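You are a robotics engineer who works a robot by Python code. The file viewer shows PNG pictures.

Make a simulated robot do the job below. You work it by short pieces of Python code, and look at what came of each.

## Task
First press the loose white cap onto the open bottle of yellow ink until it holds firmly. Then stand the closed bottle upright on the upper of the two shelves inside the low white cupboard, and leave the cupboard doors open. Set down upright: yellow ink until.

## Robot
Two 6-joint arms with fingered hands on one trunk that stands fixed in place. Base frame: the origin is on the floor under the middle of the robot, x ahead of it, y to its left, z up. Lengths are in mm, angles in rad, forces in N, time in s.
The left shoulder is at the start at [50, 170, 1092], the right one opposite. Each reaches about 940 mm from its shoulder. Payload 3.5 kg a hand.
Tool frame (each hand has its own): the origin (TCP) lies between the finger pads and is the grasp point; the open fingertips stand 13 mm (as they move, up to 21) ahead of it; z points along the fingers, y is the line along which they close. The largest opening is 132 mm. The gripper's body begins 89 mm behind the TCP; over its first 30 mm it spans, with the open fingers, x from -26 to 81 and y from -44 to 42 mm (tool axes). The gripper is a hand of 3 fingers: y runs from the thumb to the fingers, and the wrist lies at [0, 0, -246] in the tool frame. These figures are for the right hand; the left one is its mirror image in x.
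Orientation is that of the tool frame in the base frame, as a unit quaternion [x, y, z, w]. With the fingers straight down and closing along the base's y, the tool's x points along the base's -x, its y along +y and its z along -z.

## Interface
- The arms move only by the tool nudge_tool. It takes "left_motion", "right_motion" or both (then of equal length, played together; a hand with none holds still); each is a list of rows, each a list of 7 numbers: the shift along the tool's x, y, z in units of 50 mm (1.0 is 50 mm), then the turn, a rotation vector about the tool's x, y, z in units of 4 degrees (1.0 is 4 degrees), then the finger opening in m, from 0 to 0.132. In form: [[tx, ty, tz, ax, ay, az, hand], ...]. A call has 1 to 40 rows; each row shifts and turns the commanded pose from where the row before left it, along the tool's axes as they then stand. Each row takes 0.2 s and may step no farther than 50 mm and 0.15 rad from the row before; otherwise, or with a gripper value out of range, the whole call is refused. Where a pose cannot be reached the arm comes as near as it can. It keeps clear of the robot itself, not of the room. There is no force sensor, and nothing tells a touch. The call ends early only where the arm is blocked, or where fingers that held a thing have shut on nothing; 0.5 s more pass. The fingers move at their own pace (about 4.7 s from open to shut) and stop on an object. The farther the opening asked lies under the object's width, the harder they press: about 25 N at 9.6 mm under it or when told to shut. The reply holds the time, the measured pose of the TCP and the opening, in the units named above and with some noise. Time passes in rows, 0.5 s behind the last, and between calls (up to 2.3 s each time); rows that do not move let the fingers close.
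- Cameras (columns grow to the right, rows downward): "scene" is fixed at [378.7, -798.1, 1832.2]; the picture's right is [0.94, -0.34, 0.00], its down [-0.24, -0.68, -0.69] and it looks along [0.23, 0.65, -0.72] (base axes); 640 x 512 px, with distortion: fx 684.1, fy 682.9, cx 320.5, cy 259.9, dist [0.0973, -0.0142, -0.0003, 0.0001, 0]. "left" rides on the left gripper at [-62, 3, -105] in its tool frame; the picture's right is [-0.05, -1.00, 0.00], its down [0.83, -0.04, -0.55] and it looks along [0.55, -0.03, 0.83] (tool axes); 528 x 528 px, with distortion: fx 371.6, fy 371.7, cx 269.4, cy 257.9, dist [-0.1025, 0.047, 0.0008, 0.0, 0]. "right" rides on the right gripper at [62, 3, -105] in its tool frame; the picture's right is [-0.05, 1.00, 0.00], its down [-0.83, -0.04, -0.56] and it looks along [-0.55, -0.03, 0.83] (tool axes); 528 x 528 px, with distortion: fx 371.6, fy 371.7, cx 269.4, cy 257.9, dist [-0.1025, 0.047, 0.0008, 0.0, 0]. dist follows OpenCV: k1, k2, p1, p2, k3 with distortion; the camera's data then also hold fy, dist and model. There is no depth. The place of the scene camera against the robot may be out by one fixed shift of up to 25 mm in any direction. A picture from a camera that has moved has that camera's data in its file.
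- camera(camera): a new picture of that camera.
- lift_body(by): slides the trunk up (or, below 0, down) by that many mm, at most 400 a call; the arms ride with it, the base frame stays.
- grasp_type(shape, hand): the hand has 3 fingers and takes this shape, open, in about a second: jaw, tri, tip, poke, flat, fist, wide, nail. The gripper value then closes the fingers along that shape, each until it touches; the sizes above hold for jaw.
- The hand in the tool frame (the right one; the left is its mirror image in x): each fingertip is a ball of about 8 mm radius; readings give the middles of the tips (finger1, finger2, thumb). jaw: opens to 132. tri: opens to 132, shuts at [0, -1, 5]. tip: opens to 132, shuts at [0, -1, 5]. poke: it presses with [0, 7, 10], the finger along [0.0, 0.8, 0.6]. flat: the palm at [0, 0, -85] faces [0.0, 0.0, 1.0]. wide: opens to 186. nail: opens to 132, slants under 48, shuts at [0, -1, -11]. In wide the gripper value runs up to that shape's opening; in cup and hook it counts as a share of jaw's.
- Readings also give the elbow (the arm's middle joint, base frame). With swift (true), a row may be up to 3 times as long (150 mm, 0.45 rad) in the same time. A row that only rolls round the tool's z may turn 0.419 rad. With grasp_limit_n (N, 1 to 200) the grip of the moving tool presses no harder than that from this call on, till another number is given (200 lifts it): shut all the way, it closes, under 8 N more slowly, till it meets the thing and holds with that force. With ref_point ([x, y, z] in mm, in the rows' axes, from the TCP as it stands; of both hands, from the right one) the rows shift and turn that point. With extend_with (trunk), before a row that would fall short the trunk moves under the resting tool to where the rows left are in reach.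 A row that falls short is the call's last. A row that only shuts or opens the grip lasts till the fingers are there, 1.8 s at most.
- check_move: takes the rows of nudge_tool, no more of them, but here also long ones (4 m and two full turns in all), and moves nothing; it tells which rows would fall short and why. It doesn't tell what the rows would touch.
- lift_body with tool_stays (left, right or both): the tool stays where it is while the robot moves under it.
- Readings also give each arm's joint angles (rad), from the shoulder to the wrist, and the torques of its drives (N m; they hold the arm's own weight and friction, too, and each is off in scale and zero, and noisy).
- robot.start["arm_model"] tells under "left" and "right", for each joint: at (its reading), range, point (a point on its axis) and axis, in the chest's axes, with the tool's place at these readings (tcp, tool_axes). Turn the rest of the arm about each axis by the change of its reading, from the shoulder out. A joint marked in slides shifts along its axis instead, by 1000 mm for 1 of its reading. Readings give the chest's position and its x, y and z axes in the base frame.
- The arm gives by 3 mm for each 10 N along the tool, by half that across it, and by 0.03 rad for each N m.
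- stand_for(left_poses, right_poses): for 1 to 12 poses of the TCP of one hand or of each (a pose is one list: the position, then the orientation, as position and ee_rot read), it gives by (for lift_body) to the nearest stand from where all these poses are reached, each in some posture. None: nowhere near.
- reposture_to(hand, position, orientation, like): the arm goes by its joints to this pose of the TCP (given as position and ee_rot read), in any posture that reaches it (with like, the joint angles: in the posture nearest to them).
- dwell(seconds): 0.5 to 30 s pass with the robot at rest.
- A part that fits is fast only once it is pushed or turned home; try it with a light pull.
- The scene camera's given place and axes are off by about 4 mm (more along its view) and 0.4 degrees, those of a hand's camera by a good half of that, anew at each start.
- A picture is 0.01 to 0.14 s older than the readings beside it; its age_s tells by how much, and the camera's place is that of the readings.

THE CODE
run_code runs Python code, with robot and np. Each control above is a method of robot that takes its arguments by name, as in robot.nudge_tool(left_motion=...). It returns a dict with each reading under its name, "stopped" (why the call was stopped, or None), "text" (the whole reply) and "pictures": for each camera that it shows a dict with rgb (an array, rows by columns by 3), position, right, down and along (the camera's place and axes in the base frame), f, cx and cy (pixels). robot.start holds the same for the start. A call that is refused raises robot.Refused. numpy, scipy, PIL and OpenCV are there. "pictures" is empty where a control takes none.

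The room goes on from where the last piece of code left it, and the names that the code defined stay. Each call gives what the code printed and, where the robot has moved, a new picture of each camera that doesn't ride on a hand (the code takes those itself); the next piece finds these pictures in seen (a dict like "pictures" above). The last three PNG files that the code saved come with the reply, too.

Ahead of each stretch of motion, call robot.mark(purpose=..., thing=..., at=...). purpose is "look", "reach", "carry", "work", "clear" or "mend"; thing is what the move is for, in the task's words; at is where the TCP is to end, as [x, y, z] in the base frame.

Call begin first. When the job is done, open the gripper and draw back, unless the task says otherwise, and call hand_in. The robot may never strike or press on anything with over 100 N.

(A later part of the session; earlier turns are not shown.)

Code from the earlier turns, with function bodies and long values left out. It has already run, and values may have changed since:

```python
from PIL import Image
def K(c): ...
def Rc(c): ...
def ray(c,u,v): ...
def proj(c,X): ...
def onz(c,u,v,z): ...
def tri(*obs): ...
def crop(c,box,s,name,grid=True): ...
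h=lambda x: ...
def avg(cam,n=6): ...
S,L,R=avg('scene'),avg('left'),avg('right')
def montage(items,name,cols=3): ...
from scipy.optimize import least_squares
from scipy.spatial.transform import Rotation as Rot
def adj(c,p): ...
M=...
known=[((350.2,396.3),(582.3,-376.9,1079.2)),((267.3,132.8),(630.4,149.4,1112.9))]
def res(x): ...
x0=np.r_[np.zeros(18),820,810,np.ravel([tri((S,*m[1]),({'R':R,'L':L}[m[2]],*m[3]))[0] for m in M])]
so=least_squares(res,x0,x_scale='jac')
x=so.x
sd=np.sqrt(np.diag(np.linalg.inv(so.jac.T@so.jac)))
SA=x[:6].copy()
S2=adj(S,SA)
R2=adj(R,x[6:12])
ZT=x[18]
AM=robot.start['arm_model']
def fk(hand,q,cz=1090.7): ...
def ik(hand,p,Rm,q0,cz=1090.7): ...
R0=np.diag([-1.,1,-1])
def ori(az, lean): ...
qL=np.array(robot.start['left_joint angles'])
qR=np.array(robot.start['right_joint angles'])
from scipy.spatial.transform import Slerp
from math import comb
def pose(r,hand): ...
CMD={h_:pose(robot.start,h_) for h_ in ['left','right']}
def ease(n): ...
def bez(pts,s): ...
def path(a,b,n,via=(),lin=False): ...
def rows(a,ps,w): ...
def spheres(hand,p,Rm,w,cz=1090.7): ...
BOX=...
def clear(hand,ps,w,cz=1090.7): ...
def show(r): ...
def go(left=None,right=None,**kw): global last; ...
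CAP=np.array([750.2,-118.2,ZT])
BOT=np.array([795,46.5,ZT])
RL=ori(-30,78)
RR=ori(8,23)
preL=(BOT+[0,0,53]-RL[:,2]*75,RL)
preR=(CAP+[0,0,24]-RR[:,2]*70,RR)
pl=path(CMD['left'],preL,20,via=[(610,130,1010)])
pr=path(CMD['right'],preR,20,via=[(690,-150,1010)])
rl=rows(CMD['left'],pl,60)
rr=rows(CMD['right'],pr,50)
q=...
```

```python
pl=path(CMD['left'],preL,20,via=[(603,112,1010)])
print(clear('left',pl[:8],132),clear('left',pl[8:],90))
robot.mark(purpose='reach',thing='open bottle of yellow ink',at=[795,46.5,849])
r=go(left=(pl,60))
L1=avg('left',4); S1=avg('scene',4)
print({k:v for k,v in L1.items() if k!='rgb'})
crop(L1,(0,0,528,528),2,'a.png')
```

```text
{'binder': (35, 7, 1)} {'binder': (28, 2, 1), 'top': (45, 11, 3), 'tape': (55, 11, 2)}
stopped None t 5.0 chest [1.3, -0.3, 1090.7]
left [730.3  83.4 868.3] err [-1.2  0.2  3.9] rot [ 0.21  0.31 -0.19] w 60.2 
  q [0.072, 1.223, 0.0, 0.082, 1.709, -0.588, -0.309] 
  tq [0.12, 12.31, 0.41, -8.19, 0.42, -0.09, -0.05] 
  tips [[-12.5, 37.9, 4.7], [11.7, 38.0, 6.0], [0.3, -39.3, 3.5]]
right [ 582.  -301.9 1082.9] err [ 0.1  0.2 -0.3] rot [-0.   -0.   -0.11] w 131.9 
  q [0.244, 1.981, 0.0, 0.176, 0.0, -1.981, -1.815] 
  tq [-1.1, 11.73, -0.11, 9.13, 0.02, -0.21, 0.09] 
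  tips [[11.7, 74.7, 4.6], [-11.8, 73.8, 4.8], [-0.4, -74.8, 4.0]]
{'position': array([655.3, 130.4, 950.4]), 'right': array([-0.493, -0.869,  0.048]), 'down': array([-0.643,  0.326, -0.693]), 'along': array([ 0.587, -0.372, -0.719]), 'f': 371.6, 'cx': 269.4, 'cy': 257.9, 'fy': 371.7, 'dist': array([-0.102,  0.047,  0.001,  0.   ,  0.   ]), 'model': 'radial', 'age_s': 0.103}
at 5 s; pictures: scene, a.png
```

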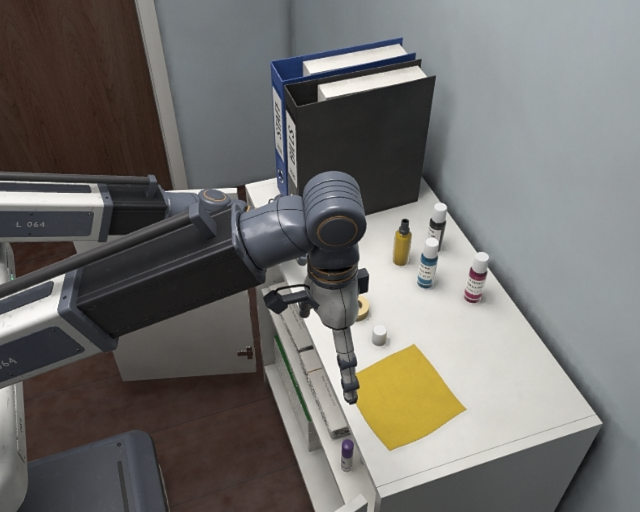

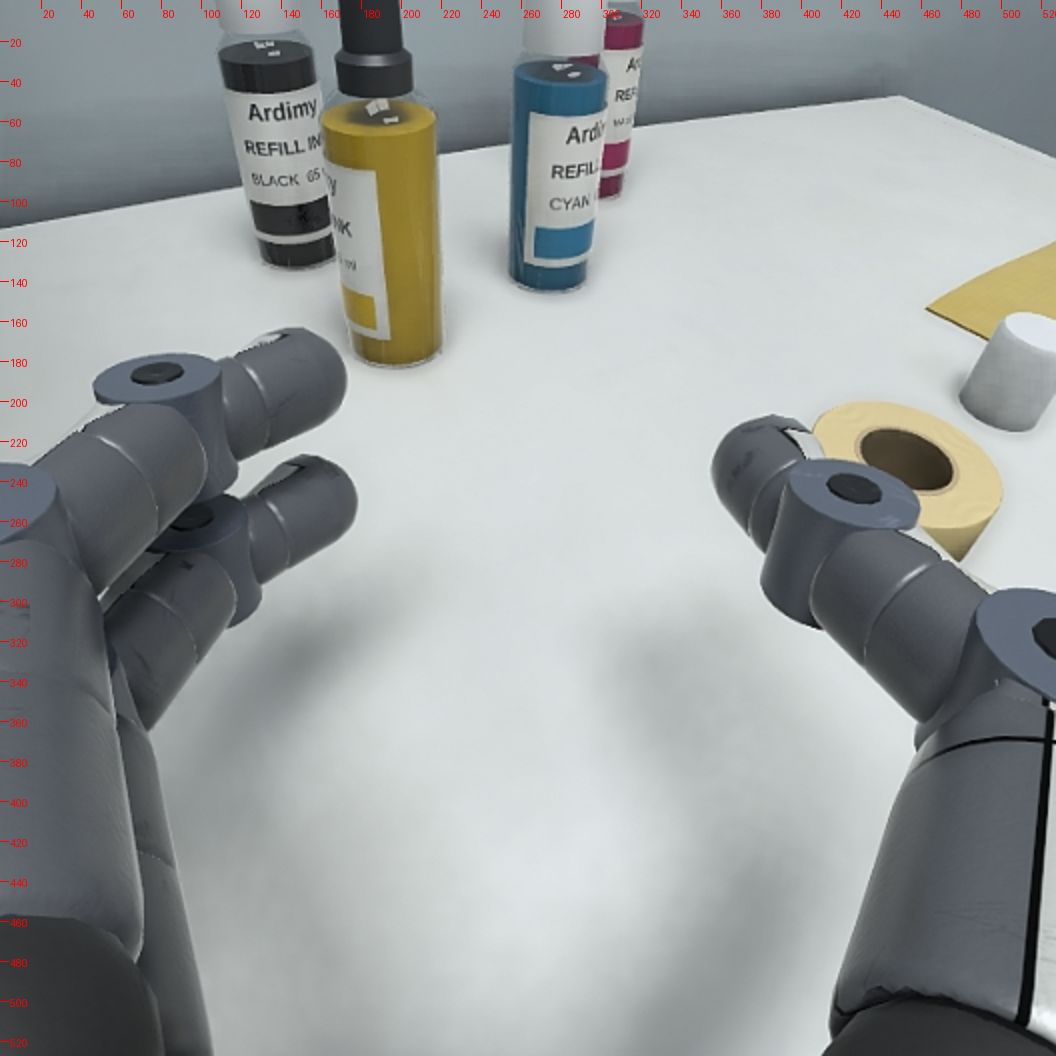

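```python
r=robot.camera(camera='left'); print(r['text'])
print('min TCP dist to old axis',min(np.linalg.norm(p[:2]-BOT[:2]) for p,_ in pl))
montage([(S1,(402,243),28,10),(L1,(196,165),35,8),(L1,(188,40),35,8),(L1,(274,130),28,10),(L1,(450,50),28,10),(L1,(493,182),35,8)],'a.png',3)
crop(S1,(340,190,510,360),6,'b.png')
```

```text
taken
min TCP dist to old axis 73.3610700550354
at 5 s; pictures: _t.png, a.png, b.png
```

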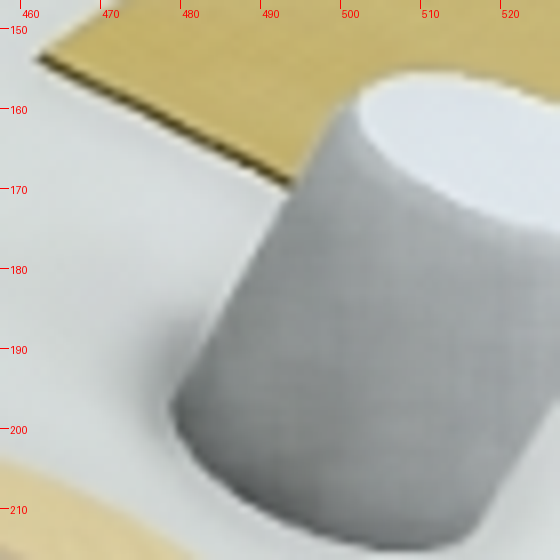

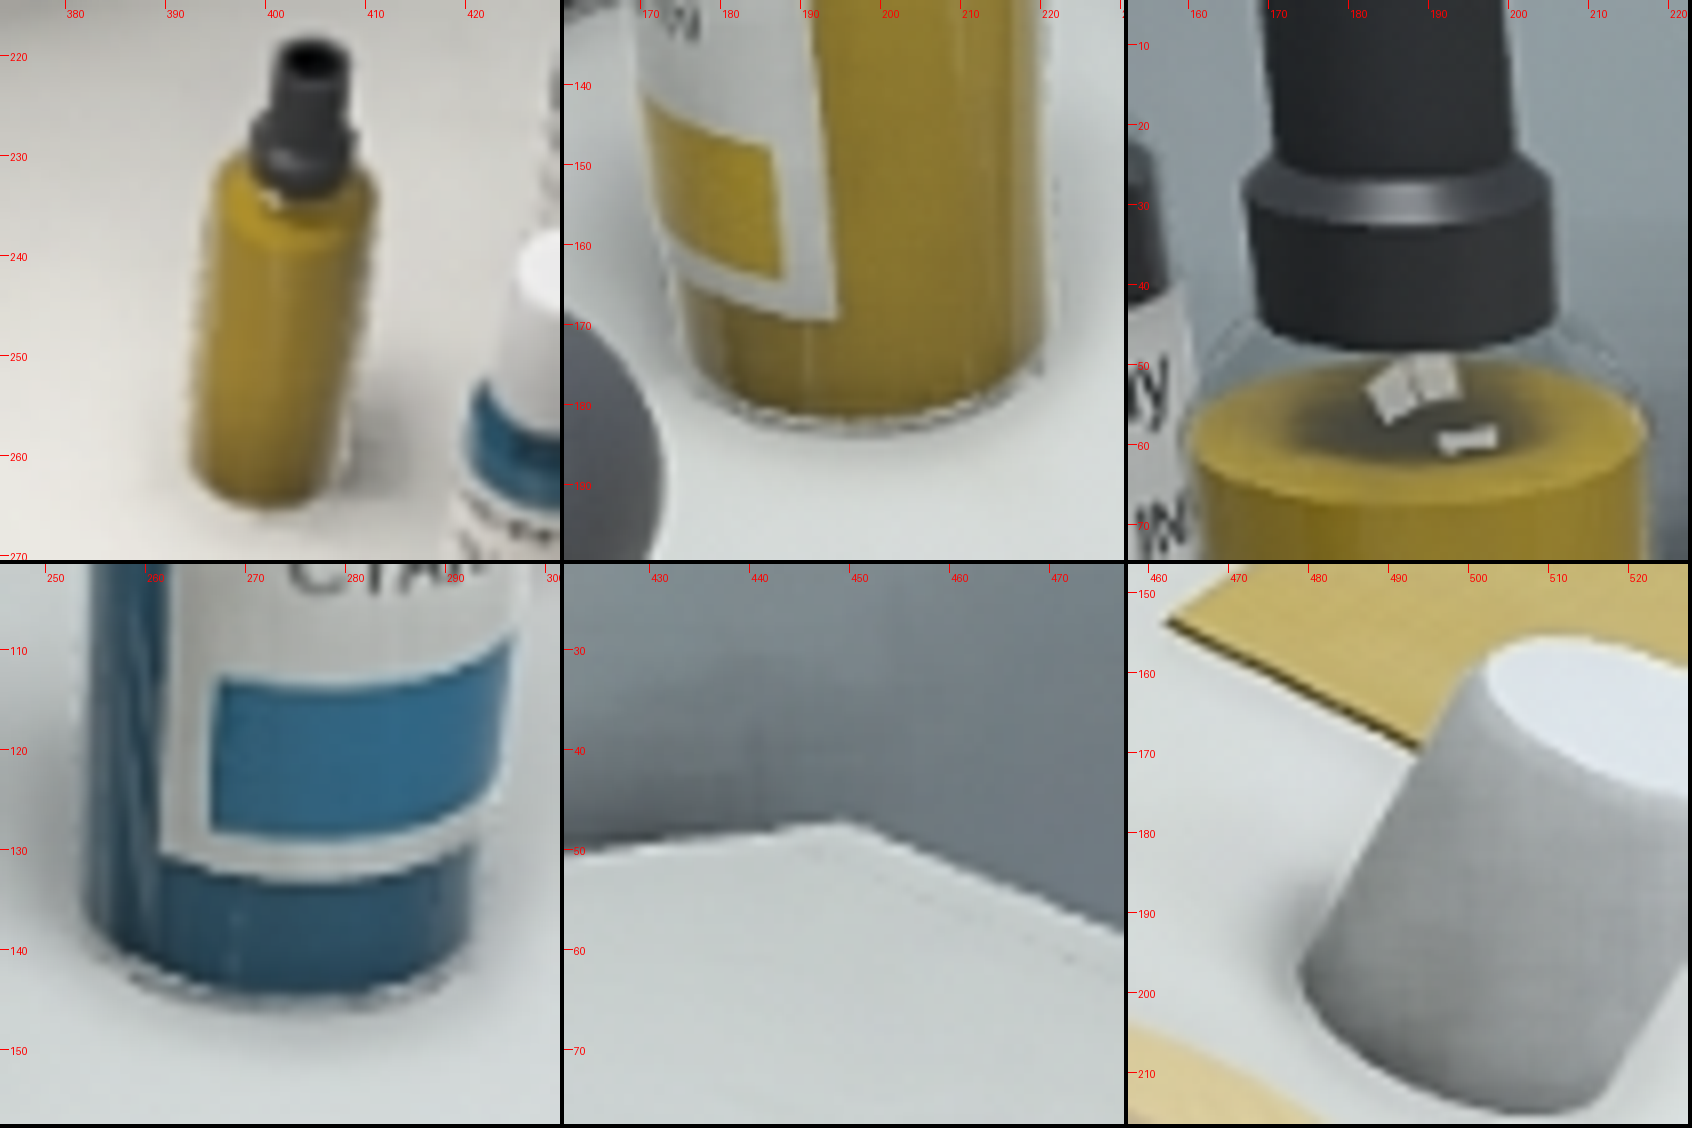

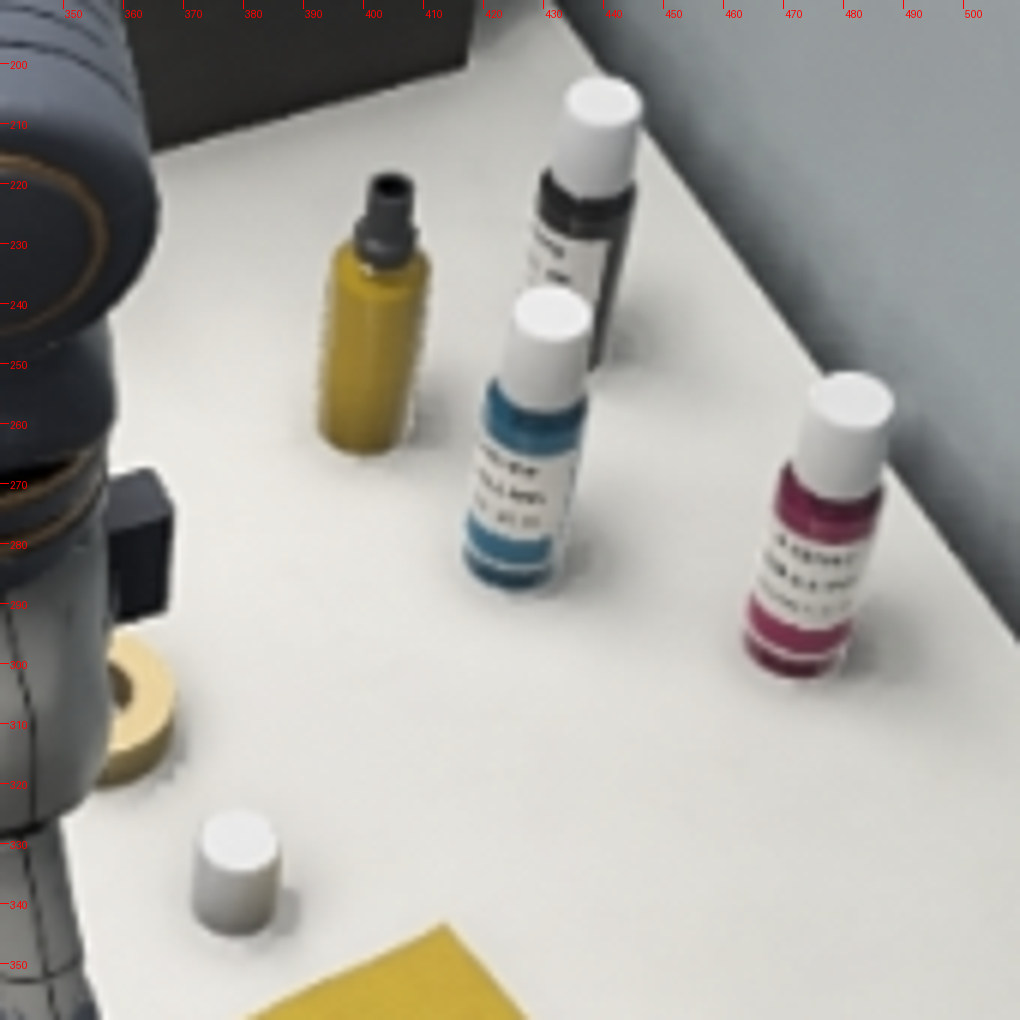

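```python
def crop_im(c,box,s):
    import io; b=io.BytesIO(); b.name='x.bmp'; crop(c,box,s,b); b.seek(0); return Image.open(b).copy()
def montage(items,name,cols=3):
    ims=[crop_im(c,(int(u)-r,int(v)-r,int(u)+r,int(v)+r),s) for c,(u,v),r,s in items]
    w=max(i.width for i in ims)+4;hh=max(i.height for i in ims)+4
    Mo=Image.new('RGB',(w*cols,hh*((len(ims)+cols-1)//cols)))
    for k,i in enumerate(ims): Mo.paste(i,((k%cols)*w,(k//cols)*hh))
    Mo.save(name)
def adjc(c,p):
    Q=Rc(c).T; return adj(c,np.r_[Q@p[:3],Q@p[3:6]])
CAMS={'S':(S,0),'R':(R,1),'L':(L,2),'L1':(L1,2)}
PT={m[0]:[{'S':m[1],m[2]:m[3]},m[4]] for m in M}
PT['cloth1'][0]['L1']=(462,153.3); PT['back'][0]['L1']=(449.5,47)
PT['captop'][0]['L1']=(519,165.3); PT['capbot'][0]['L1']=(498.3,202.3)
PT['ybot']=[{'S':(399.7,259.8),'L1':(197.6,170)},'t']
PT['ycol']=[{'S':(403.8,227.7),'L1':(186,27.6)},None]
PT['yink']=[{'S':(403.1,233.8),'L1':(188.7,58)},None]
PT['cbot']=[{'S':(424.3,281.7),'L1':(273,136)},'t']
def BA():
    global CX,ZT,XP
    names=list(PT)
    def res(x):
        cs={k:adjc(c,x[6*i:6*i+6]) for k,(c,i) in CAMS.items()}
        zt,zd=x[18:20]; X=dict(zip(names,x[20:].reshape(-1,3)))
        r=list(x[:3]/15)+list(x[3:6]/.005)+list(x[6:9]/2)+list(x[9:12]/.004)+list(x[12:15]/2)+list(x[15:18]/.004)
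        for n in names:
            for k,uv in PT[n][0].items(): r+=list((proj(cs[k],X[n])[0]-uv)/(.5 if k in 'SRL' else .8))
            z=PT[n][1]
            if z: r.append((X[n][2]-{'c':zt+1.5,'t':zt,'d':zd}[z])/(1 if z=='c' else .2))
        for a,b in VERT: r+=list((X[a]-X[b])[:2]/.1)
        for uv,p in known: r+=list((proj(cs['S'],p)[0]-uv)/1.)
        return np.array(r)
    x0=np.r_[np.zeros(18),796,795,np.ravel([tri(*[(CAMS[k][0] if k!='S' else S2,*uv) for k,uv in PT[n][0].items()])[0] for n in names])]
    so=least_squares(res,x0,x_scale='jac'); x=so.x; sd=np.sqrt(np.diag(np.linalg.inv(so.jac.T@so.jac)))
    print(so.cost,x[:20],sd[:20],sep='\n'); CX=x[:18].reshape(3,6); ZT=x[18]; XP=dict(zip(names,x[20:].reshape(-1,3)))
    for n,s in zip(names,sd[20:].reshape(-1,3)): print(n,XP[n].round(1),s.round(1))
VERT=[('captop','capbot'),('ybot','ycol'),('ybot','yink')]
BA()
L1a=adjc(L1,CX[2]);S2=adjc(S1,CX[0])
def circle(c,r,ax=(0,0,1),n=48):
    ax=np.array(ax,float);ax/=np.linalg.norm(ax);u=np.cross(ax,[1,0,0.01]);u/=np.linalg.norm(u);v=np.cross(ax,u)
    t=np.linspace(0,2*np.pi,n); return np.array(c)+r*(np.outer(np.cos(t),u)+np.outer(np.sin(t),v))
def overlay(c,curves,box,s,name):
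    from PIL import ImageDraw
    im=crop_im(c,box,s); d=ImageDraw.Draw(im)
    for cu in curves:
        for u,v in proj(c,cu):
            x_,y_=(u-box[0]+.5)*s,(v-box[1]+.5)*s; d.ellipse([x_-1,y_-1,x_+1,y_+1],fill='red')
    im.save(name)
B=XP['ybot']
tp=onz(L1a,453,229,ZT+18); print('tape',tp,onz(L1a,500,245,ZT+18),onz(S2,368,305,ZT+18),'black',onz(S2,440,206,ZT+114))
pL_,RL_=pose(last,'left')
tips=[pL_+RL_@np.array(t) for t in last['left_fingertips']]
overlay(L1a,[circle(B,16),circle(XP['yink'],15),circle(XP['ycol'],10),circle(XP['capbot'],13.5),circle(XP['captop'],12),circle(tp,25)]+[circle(t,8,t-L1a['position']) for t in tips],(120,0,528,300),4,'a.png')
```

```text
11.65760821571775
[ 10.224  13.219   0.156   0.001   0.002  -0.001  -0.419   2.742  -2.134  -0.003  -0.      0.004   0.606   1.817   1.325  -0.      0.003  -0.003 801.058
 799.797]
[2.964 3.628 4.687 0.003 0.003 0.002 1.53  1.389 1.328 0.003 0.003 0.002 1.418 1.359 1.179 0.002 0.002 0.002 1.291 1.885]
cloth1 [ 806.7 -148.6  802.4] [1.2 1.4 1.4]
cloth2 [ 832.3 -303.1  802.3] [1.5 1.6 1.6]
cloth3 [ 677.4 -330.9  802.2] [1.1 1.5 1.6]
back [1031.5 -398.6  801.1] [2.1 2.  1.3]
frontR [ 633.6 -397.4  801. ] [1.1 1.7 1.3]
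frontL [634.4 398.1 801.1] [1.5 2.  1.3]
d1 [232.4 499.5 799.8] [2.7 2.7 1.9]
d2 [228.1 481.9 799.8] [2.7 2.6 1.9]
d3 [614.2 396.  799.8] [1.5 2.1 1.9]
d4 [609.9 379.8 799.8] [1.5 2.  1.9]
captop [ 749.2 -119.4  831.3] [1.  1.4 1.3]
capbot [ 749.1 -119.4  801. ] [1.  1.4 1.3]
ybot [871.9  56.  801.1] [1.4 1.4 1.3]
ycol [871.9  56.  892.8] [1.4 1.4 1.2]
yink [871.9  56.  876.8] [1.4 1.4 1.2]
cbot [892.8 -16.9 801.1] [1.6 1.5 1.3]
tape [732.999 -40.139 819.058] [711.623 -54.613 819.058] [756.746 -48.038 819.058] black [953.494  68.614 915.058]
at 5 s; pictures: a.png
```

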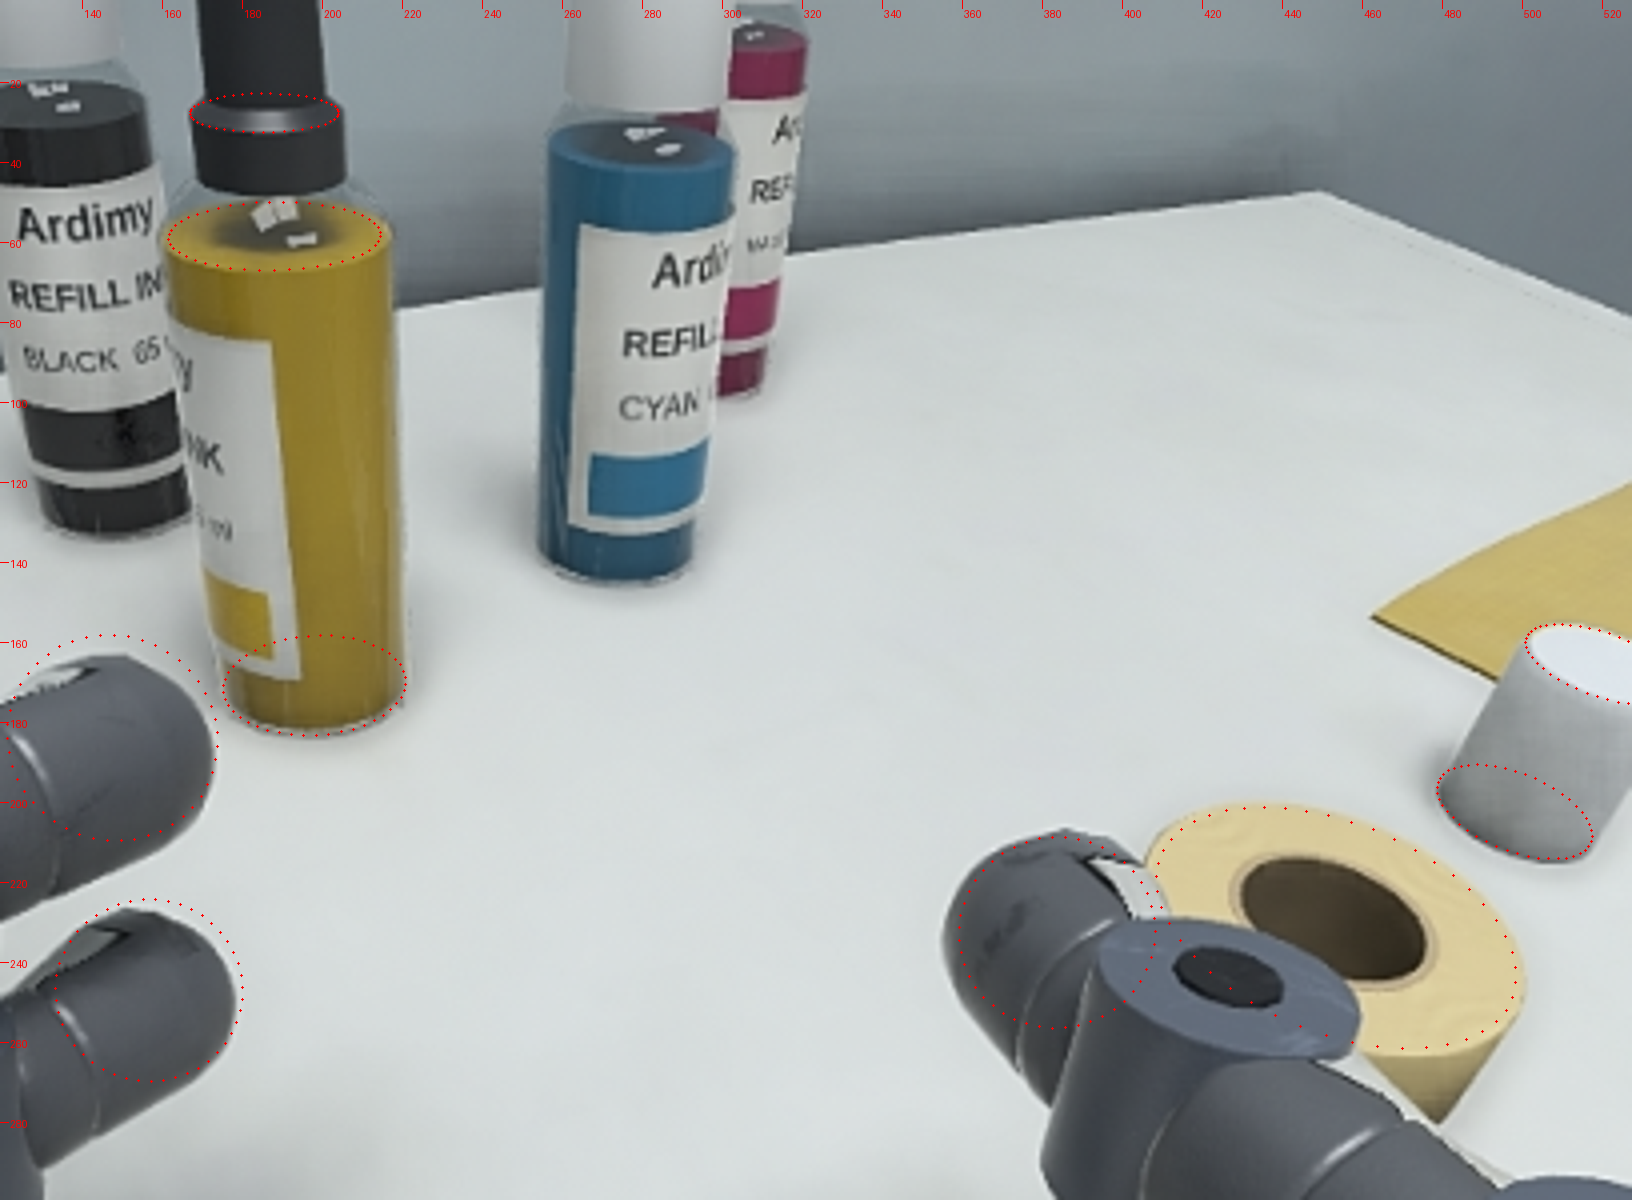

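```python
BOX['top']=((634,-400,780),(1036,400,801)); BOX['cyan']=((876,-34,800),(910,0,918)); BOX['black']=((936,51,800),(971,86,918))
RL=ori(-15,78); BOT=np.array([872,56,800.])
gL=(BOT+[0,0,52]-RL[:,2]*3,RL)
pl=path(CMD['left'],gL,11,via=[gL[0]-RL[:,2]*70])
print(gL[0],clear('left',pl,60)); c=robot.check_move(left_motion=rows(CMD['left'],pl,60)); print(c['text'])
if 'every row is in reach' in c['text']:
    robot.mark(purpose='reach',thing='open bottle of yellow ink',at=gL[0].round().tolist())
    r=go(left=(pl,60))
    L2=avg('left',4); L2a=adjc(L2,CX[2])
    def tipc(r,hand,cam):
        p,Q=pose(r,hand); return [circle(p+Q@np.array(t),8,p+Q@np.array(t)-cam['position']) for t in r[hand+'_fingertips']]
    overlay(L2a,[circle(B,16),circle(XP['yink'],16),circle(XP['ycol'],10.2)]+tipc(r,'left',L2a),(0,0,528,528),2,'a.png')
```

```text
[869.166  56.759 852.624] {'binder': (34, 2, 9), 'top': (24, 10, 13), 'tape': (58, 4, 2), 'cyan': (12, 10, 2), 'black': (40, 10, 1)}
every row is in reach
left fingertips at the last pose, as now bent (base frame): [[885.0, 93.0, 865.0], [881.0, 94.0, 841.0], [862.0, 19.0, 853.0]]
stopped None t 7.6 chest [1.5, -0.4, 1090.7]
left [866.9  56.5 854.6] err [-2.3 -0.3  2. ] rot [-0.15  0.14  0.22] w 60.2 
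  q [-0.086, 1.265, 0.0, 0.194, 2.054, -0.194, -0.525] 
  tq [-0.06, 15.31, 0.29, -8.01, 0.19, -0.25, -0.09] 
  tips [[-12.5, 37.9, 4.7], [11.7, 38.0, 6.0], [0.3, -39.3, 3.5]]
right [ 582.2 -302.  1082.7] err [ 0.3  0.1 -0.5] rot [-0.   -0.   -0.11] w 131.9 
  q [0.244, 1.981, 0.0, 0.176, 0.0, -1.981, -1.815] 
  tq [-0.59, 11.66, -0.47, 9.39, 0.06, -0.2, -0.03] 
  tips [[11.7, 74.7, 4.6], [-11.8, 73.8, 4.8], [-0.4, -74.8, 4.0]]
at 8 s; pictures: scene, a.png
```

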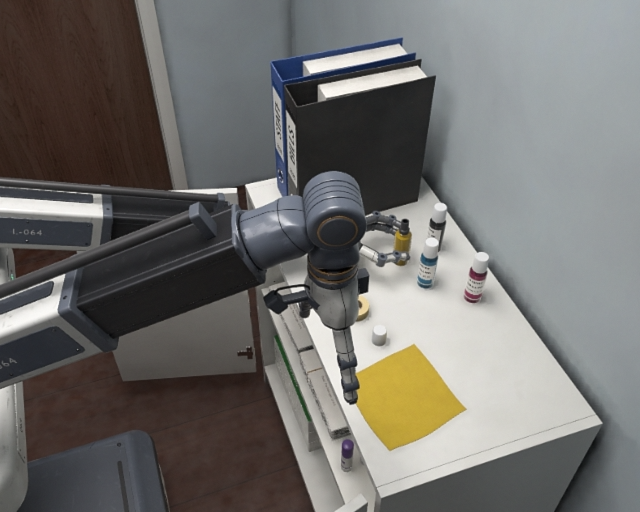

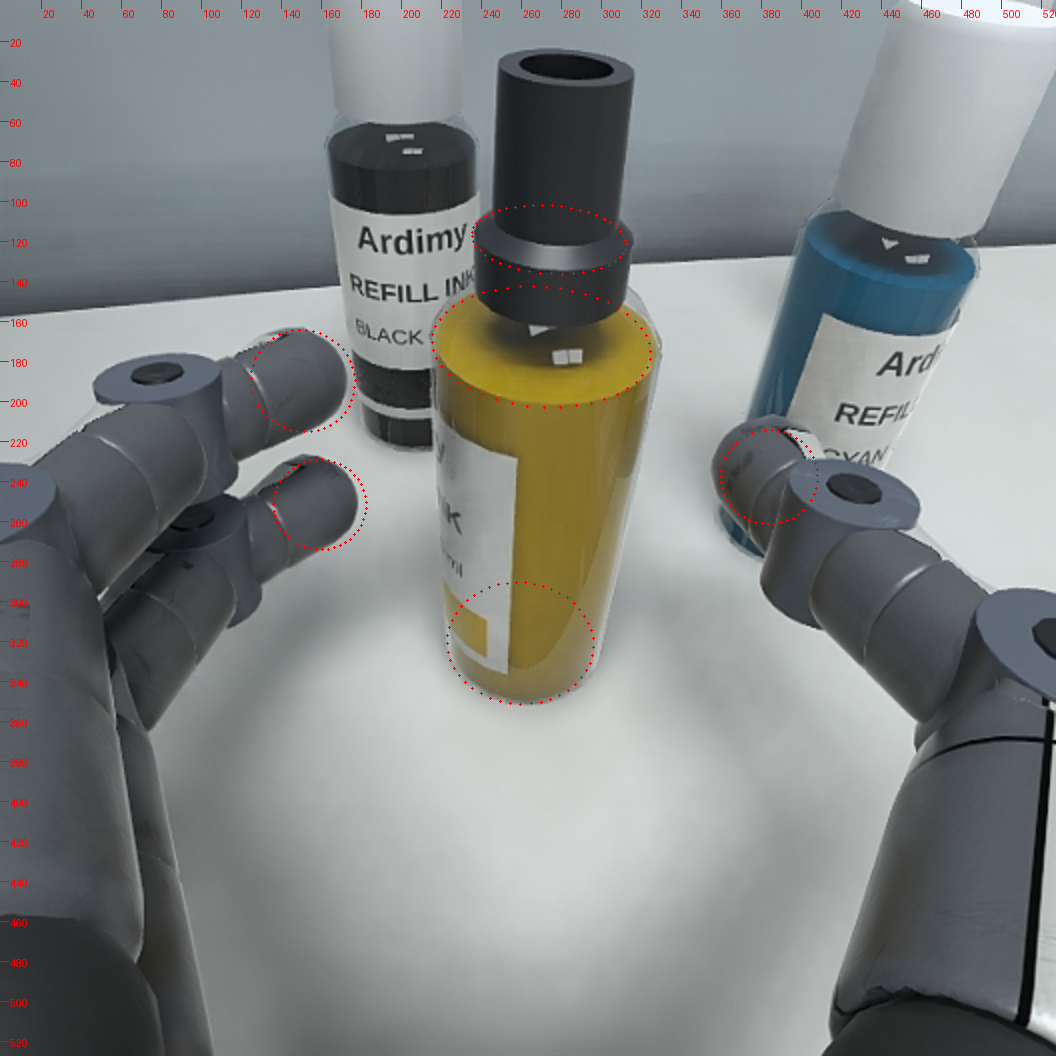

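```python
robot.mark(purpose='reach',thing='open bottle of yellow ink',at=gL[0].round().tolist())
r=go(left=([CMD['left']],0),grasp_limit_n=18)
L3=avg('left',4); L3a=adjc(L3,CX[2])
overlay(L3a,[circle(B,16),circle(XP['yink'],16),circle(XP['ycol'],10.2)]+tipc(r,'left',L3a),(0,0,528,528),2,'a.png')
print(r['text'])
```

```text
stopped None t 9.5 chest [1.5, -0.4, 1090.7]
left [866.8  56.4 854.7] err [-2.4 -0.4  2.1] rot [-0.15  0.14  0.22] w 30.3 
  q [-0.086, 1.265, 0.0, 0.194, 2.054, -0.194, -0.525] 
  tq [0.44, 15.29, 0.39, -7.99, 0.15, -0.38, -0.05] 
  tips [[-12.5, 21.9, 4.6], [12.1, 23.0, 5.2], [0.7, -22.7, 2.9]]
right [ 582.2 -302.  1082.7] err [ 0.3  0.1 -0.5] rot [-0.   -0.   -0.11] w 131.9 
  q [0.244, 1.981, 0.0, 0.176, 0.0, -1.981, -1.815] 
  tq [-1.08, 11.39, -0.05, 8.98, 0.0, -0.17, 0.01] 
  tips [[11.7, 74.7, 4.6], [-11.8, 73.8, 4.8], [-0.4, -74.8, 4.0]]
clock: 9.5
left_position: [866.8, 56.4, 854.7]
left_ee_rot: [0.099, 0.771, -0.082, 0.623]
left_width: 30.3
left_shape: jaw
left_fingertips: [[-12.5, 21.9, 4.6], [12.1, 23.0, 5.2], [0.7, -22.7, 2.9]]
left_joint angles: [-0.086, 1.265, 0.0, 0.194, 2.054, -0.194, -0.525]
left_joint torques: [0.44, 15.29, 0.39, -7.99, 0.15, -0.38, -0.05]
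left_elbow: [539.6, 127.4, 936.2]
right_position: [582.2, -302.0, 1082.7]
right_ee_rot: [0.001, 1.0, 0.0, -0.001]
right_width: 131.9
right_shape: jaw
right_fingertips: [[11.7, 74.7, 4.6], [-11.8, 73.8, 4.8], [-0.4, -74.8, 4.0]]
right_joint angles: [0.244, 1.981, 0.0, 0.176, 0.0, -1.981, -1.815]
right_joint torques: [-1.08, 11.39, -0.05, 8.98, 0.0, -0.17, 0.01]
right_elbow: [492.0, -280.9, 1289.0]
left joints allow a turn about the tool's z of: [2.443, -3.491]
trunk travel left (down, up): [-577.0, 133.0]
chest position: [1.5, -0.4, 1090.7]
chest axes: [[1.0, 0.0, -0.0011], [0.0, 1.0, 0.0002], [0.0011, -0.0002, 1.0]]
at 10 s; pictures: scene, a.png
```

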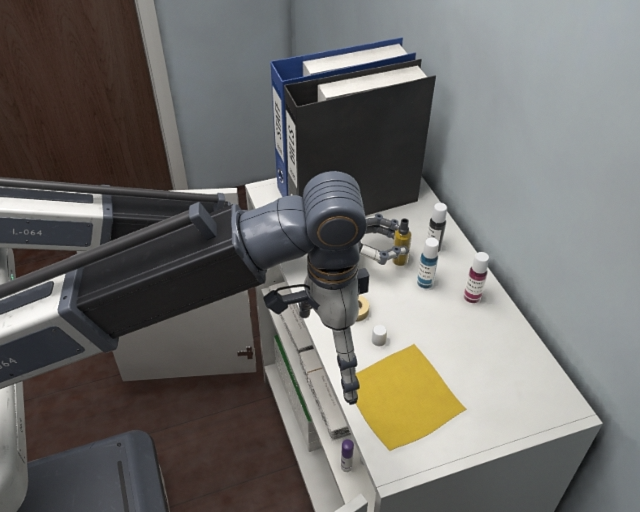

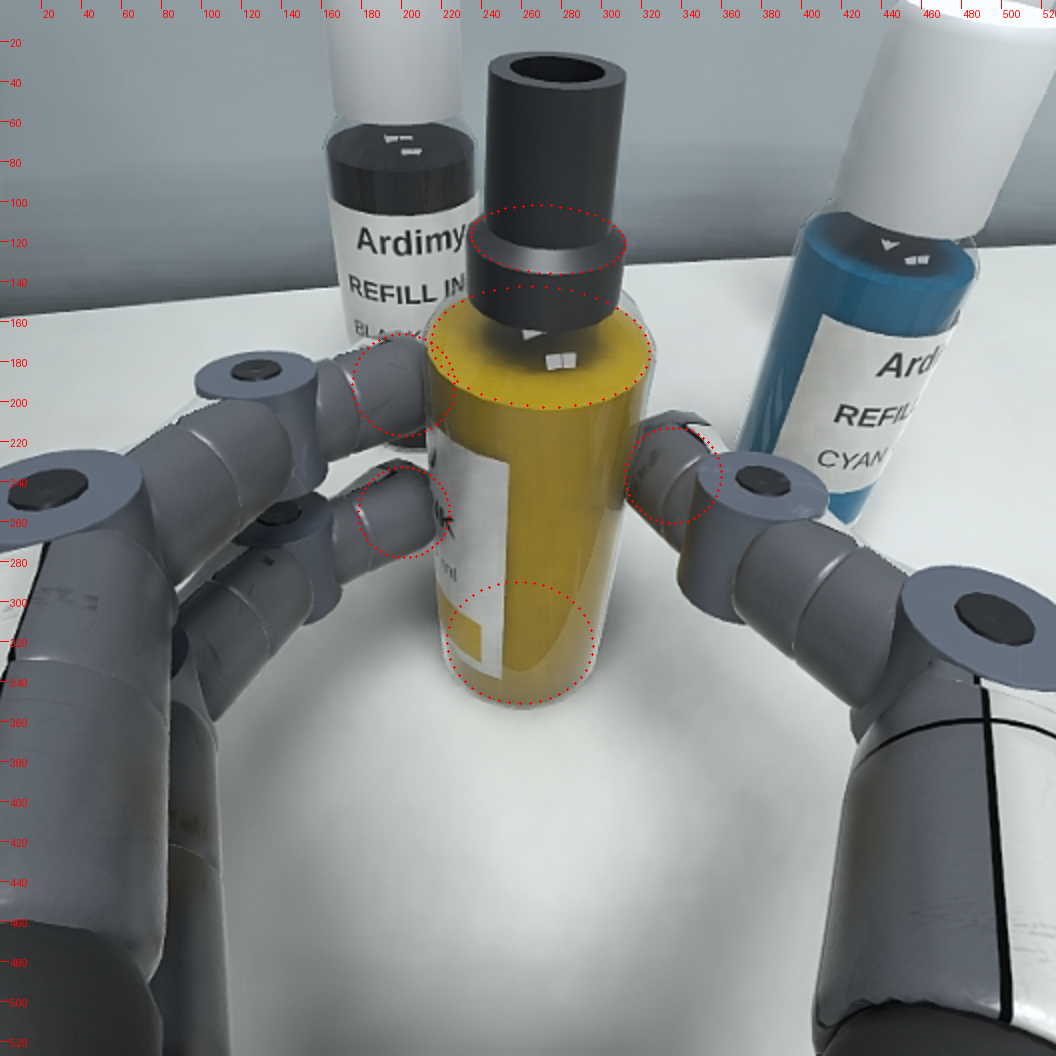

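```python
ZG=854.7; GRASP_L=pose(r,'left')
RL2=ori(-30,78); B2=np.array([700,45,800.])
tL=(B2+[0,0,52]-RL2[:,2]*3,RL2)
pl=path(CMD['left'],tL,14,via=[CMD['left'][0]+[-5,0,24],tL[0]+[5,0,24]])
q=np.array(r['left_joint angles'])
for p,Q in pl: q=ik('left',p,Q,q); print(p.round(),q)
print(clear('left',pl,34)); c=robot.check_move(left_motion=rows(CMD['left'],pl,0)); print(c['text'])
for p in [(749,-119,825),(749,-119,880),(700,45,905),(700,45,960)]: print(ik('right',np.array(p),ori(15,3),qR))
if 'every row is in reach' in c['text']:
    robot.mark(purpose='carry',thing='open bottle of yellow ink',at=tL[0].round().tolist())
    r=go(left=(pl,0))
    L4=avg('left',4); R4=avg('right',4)
    crop(L4,(0,0,528,528),2,'a.png')
```

```text
[868.  57. 855.] [-0.083  1.264  0.     0.196  2.032 -0.205 -0.509]
[865.  57. 858.] [-0.078  1.268  0.     0.192  1.977 -0.219 -0.459]
[857.  56. 862.] [-0.073  1.27   0.     0.185  1.926 -0.239 -0.413]
[845.  55. 865.] [-0.068  1.27   0.     0.174  1.887 -0.262 -0.38 ]
[828.  54. 868.] [-0.062  1.267  0.     0.158  1.862 -0.288 -0.363]
[807.  53. 870.] [-0.057  1.26   0.     0.139  1.85  -0.317 -0.359]
[783.  52. 871.] [-0.051  1.249  0.     0.118  1.848 -0.348 -0.367]
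[760.  50. 870.] [-0.045  1.235  0.     0.099  1.852 -0.379 -0.383]
[739.  49. 868.] [-0.038  1.219  0.     0.082  1.859 -0.411 -0.401]
[722.  48. 865.] [-0.031  1.203  0.     0.069  1.865 -0.442 -0.419]
[709.  47. 862.] [-0.024  1.189  0.     0.06   1.867 -0.471 -0.433]
[702.  47. 858.] [-0.017  1.178  0.     0.057  1.866 -0.496 -0.442]
[699.  47. 855.] [-0.011  1.17   0.     0.056  1.863 -0.515 -0.447]
[697.  46. 853.] [-0.007  1.165  0.     0.057  1.859 -0.528 -0.449]
{'top': (26, 0, 13), 'cyan': (23, 0, 2), 'black': (44, 0, 1), 'binder': (43, 1, 15), 'tape': (42, 13, 2)}
every row is in reach
left fingertips at the last pose, as now bent (base frame): [[714.0, 63.0, 865.0], [710.0, 66.0, 841.0], [688.0, 27.0, 854.0]]
[-0.07   1.54   0.     0.268  0.01  -1.489 -1.764]
[-0.07   1.62   0.     0.269  0.01  -1.569 -1.763]
[-0.321  1.658  0.     0.254 -0.003 -1.607 -1.512]
[-0.321  1.739  0.     0.261 -0.003 -1.687 -1.512]
stopped None t 12.7 chest [1.4, -0.3, 1090.7]
left [697.6  47.3 854.1] err [0.1 0.8 1.5] rot [-0.14 -0.02 -0.23] w 30.0 
  q [-0.003, 1.171, 0.0, 0.056, 1.852, -0.531, -0.44] 
  tq [0.9, 11.32, 0.26, -10.39, 0.45, -0.41, -0.05] 
  tips [[-12.5, 21.9, 4.6], [12.1, 23.0, 5.2], [0.7, -22.7, 2.9]]
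right [ 582.1 -301.9 1082.9] err [ 0.2  0.2 -0.3] rot [-0.   -0.   -0.11] w 131.9 
  q [0.244, 1.981, 0.0, 0.176, 0.0, -1.981, -1.815] 
  tq [-0.66, 11.73, -0.2, 9.3, -0.01, -0.18, 0.07] 
  tips [[11.7, 74.7, 4.6], [-11.8, 73.8, 4.8], [-0.4, -74.8, 4.0]]
at 13 s; pictures: scene, a.png
```

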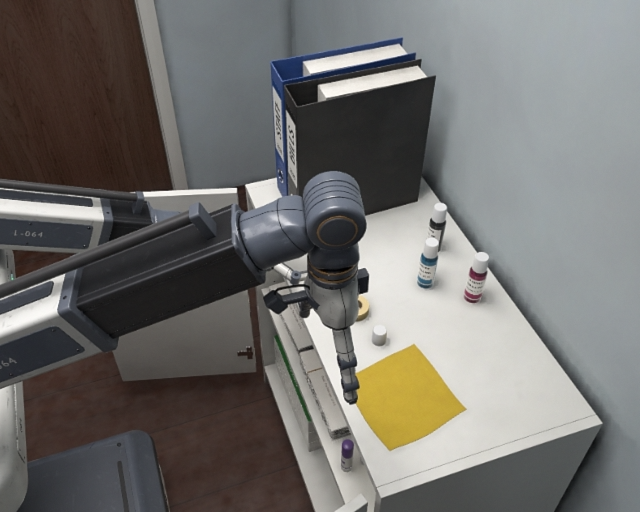

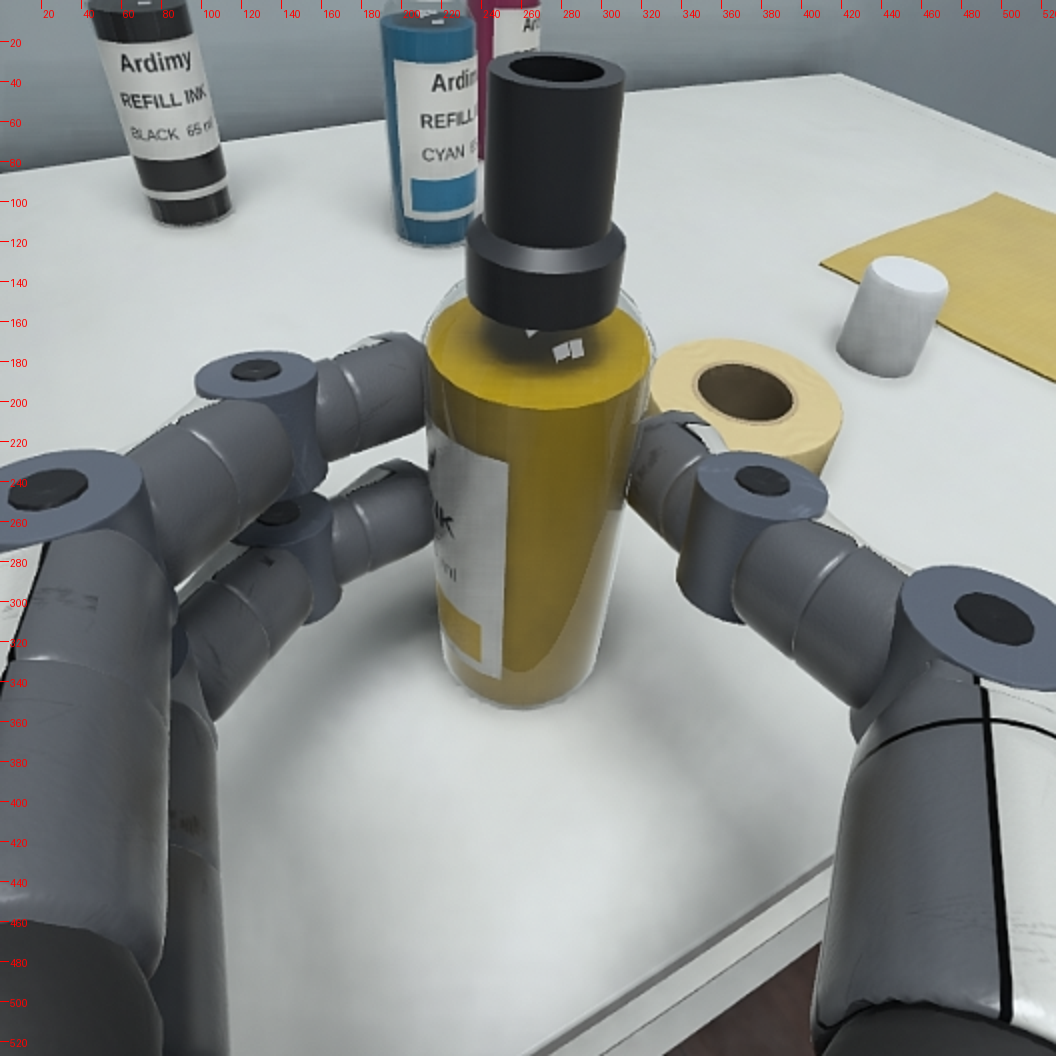

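```python
RR=ori(15,2); CAP=np.array([749,-119.4,800.])
preR=(CAP+[-1,0,68],RR)
pr=path(CMD['right'],preR,16,via=[(725,-140,1010)])
print(clear('right',pr,60)); c=robot.check_move(right_motion=rows(CMD['right'],pr,50)); print(c['text'])
if 'every row is in reach' in c['text']:
    robot.mark(purpose='reach',thing='loose white cap',at=[749,-119,824])
    r=go(right=(pr,50))
    L5=avg('left',4); R5=avg('right',4); S5=avg('scene',4)
    R5a=adjc(R5,CX[1]);L5a=adjc(L5,CX[2])
    overlay(R5a,[circle(XP['capbot'],13.5),circle(XP['captop'],12)]+tipc(r,'right',R5a),(0,0,528,528),2,'a.png')
    overlay(L5a,[circle(XP['capbot'],13.5),circle(XP['captop'],12)]+tipc(r,'right',L5a),(328,0,528,220),5,'b.png')
```

```text
{'tape': (39, 15, 1), 'top': (52, 15, 0)}
every row is in reach
right fingertips at the last pose, as now bent (base frame): [[717.0, -52.0, 864.0], [740.0, -46.0, 865.0], [767.0, -193.0, 865.0]]
stopped None t 16.9 chest [1.5, -0.0, 1090.7]
left [697.6  47.7 854.1] err [0.1 1.2 1.5] rot [-0.1   0.04 -0.06] w 30.0 
  q [-0.003, 1.171, 0.0, 0.056, 1.85, -0.531, -0.44] 
  tq [0.39, 10.94, 0.29, -9.59, 0.42, -0.24, -0.07] 
  tips [[-12.5, 21.9, 4.6], [12.1, 23.0, 5.2], [0.7, -22.7, 2.9]]
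right [ 746.8 -120.8  869.8] err [-1.2 -1.4  1.8] rot [ 0.1  -0.07 -0.29] w 49.0 
  q [-0.07, 1.606, 0.0, 0.269, 0.007, -1.569, -1.759] 
  tq [-0.9, 15.2, -0.32, -0.02, 0.04, -0.24, 0.0] 
  tips [[11.6, 32.7, 5.5], [-12.3, 33.4, 5.1], [0.6, -34.2, 3.9]]
at 17 s; pictures: scene, a.png, b.png
```

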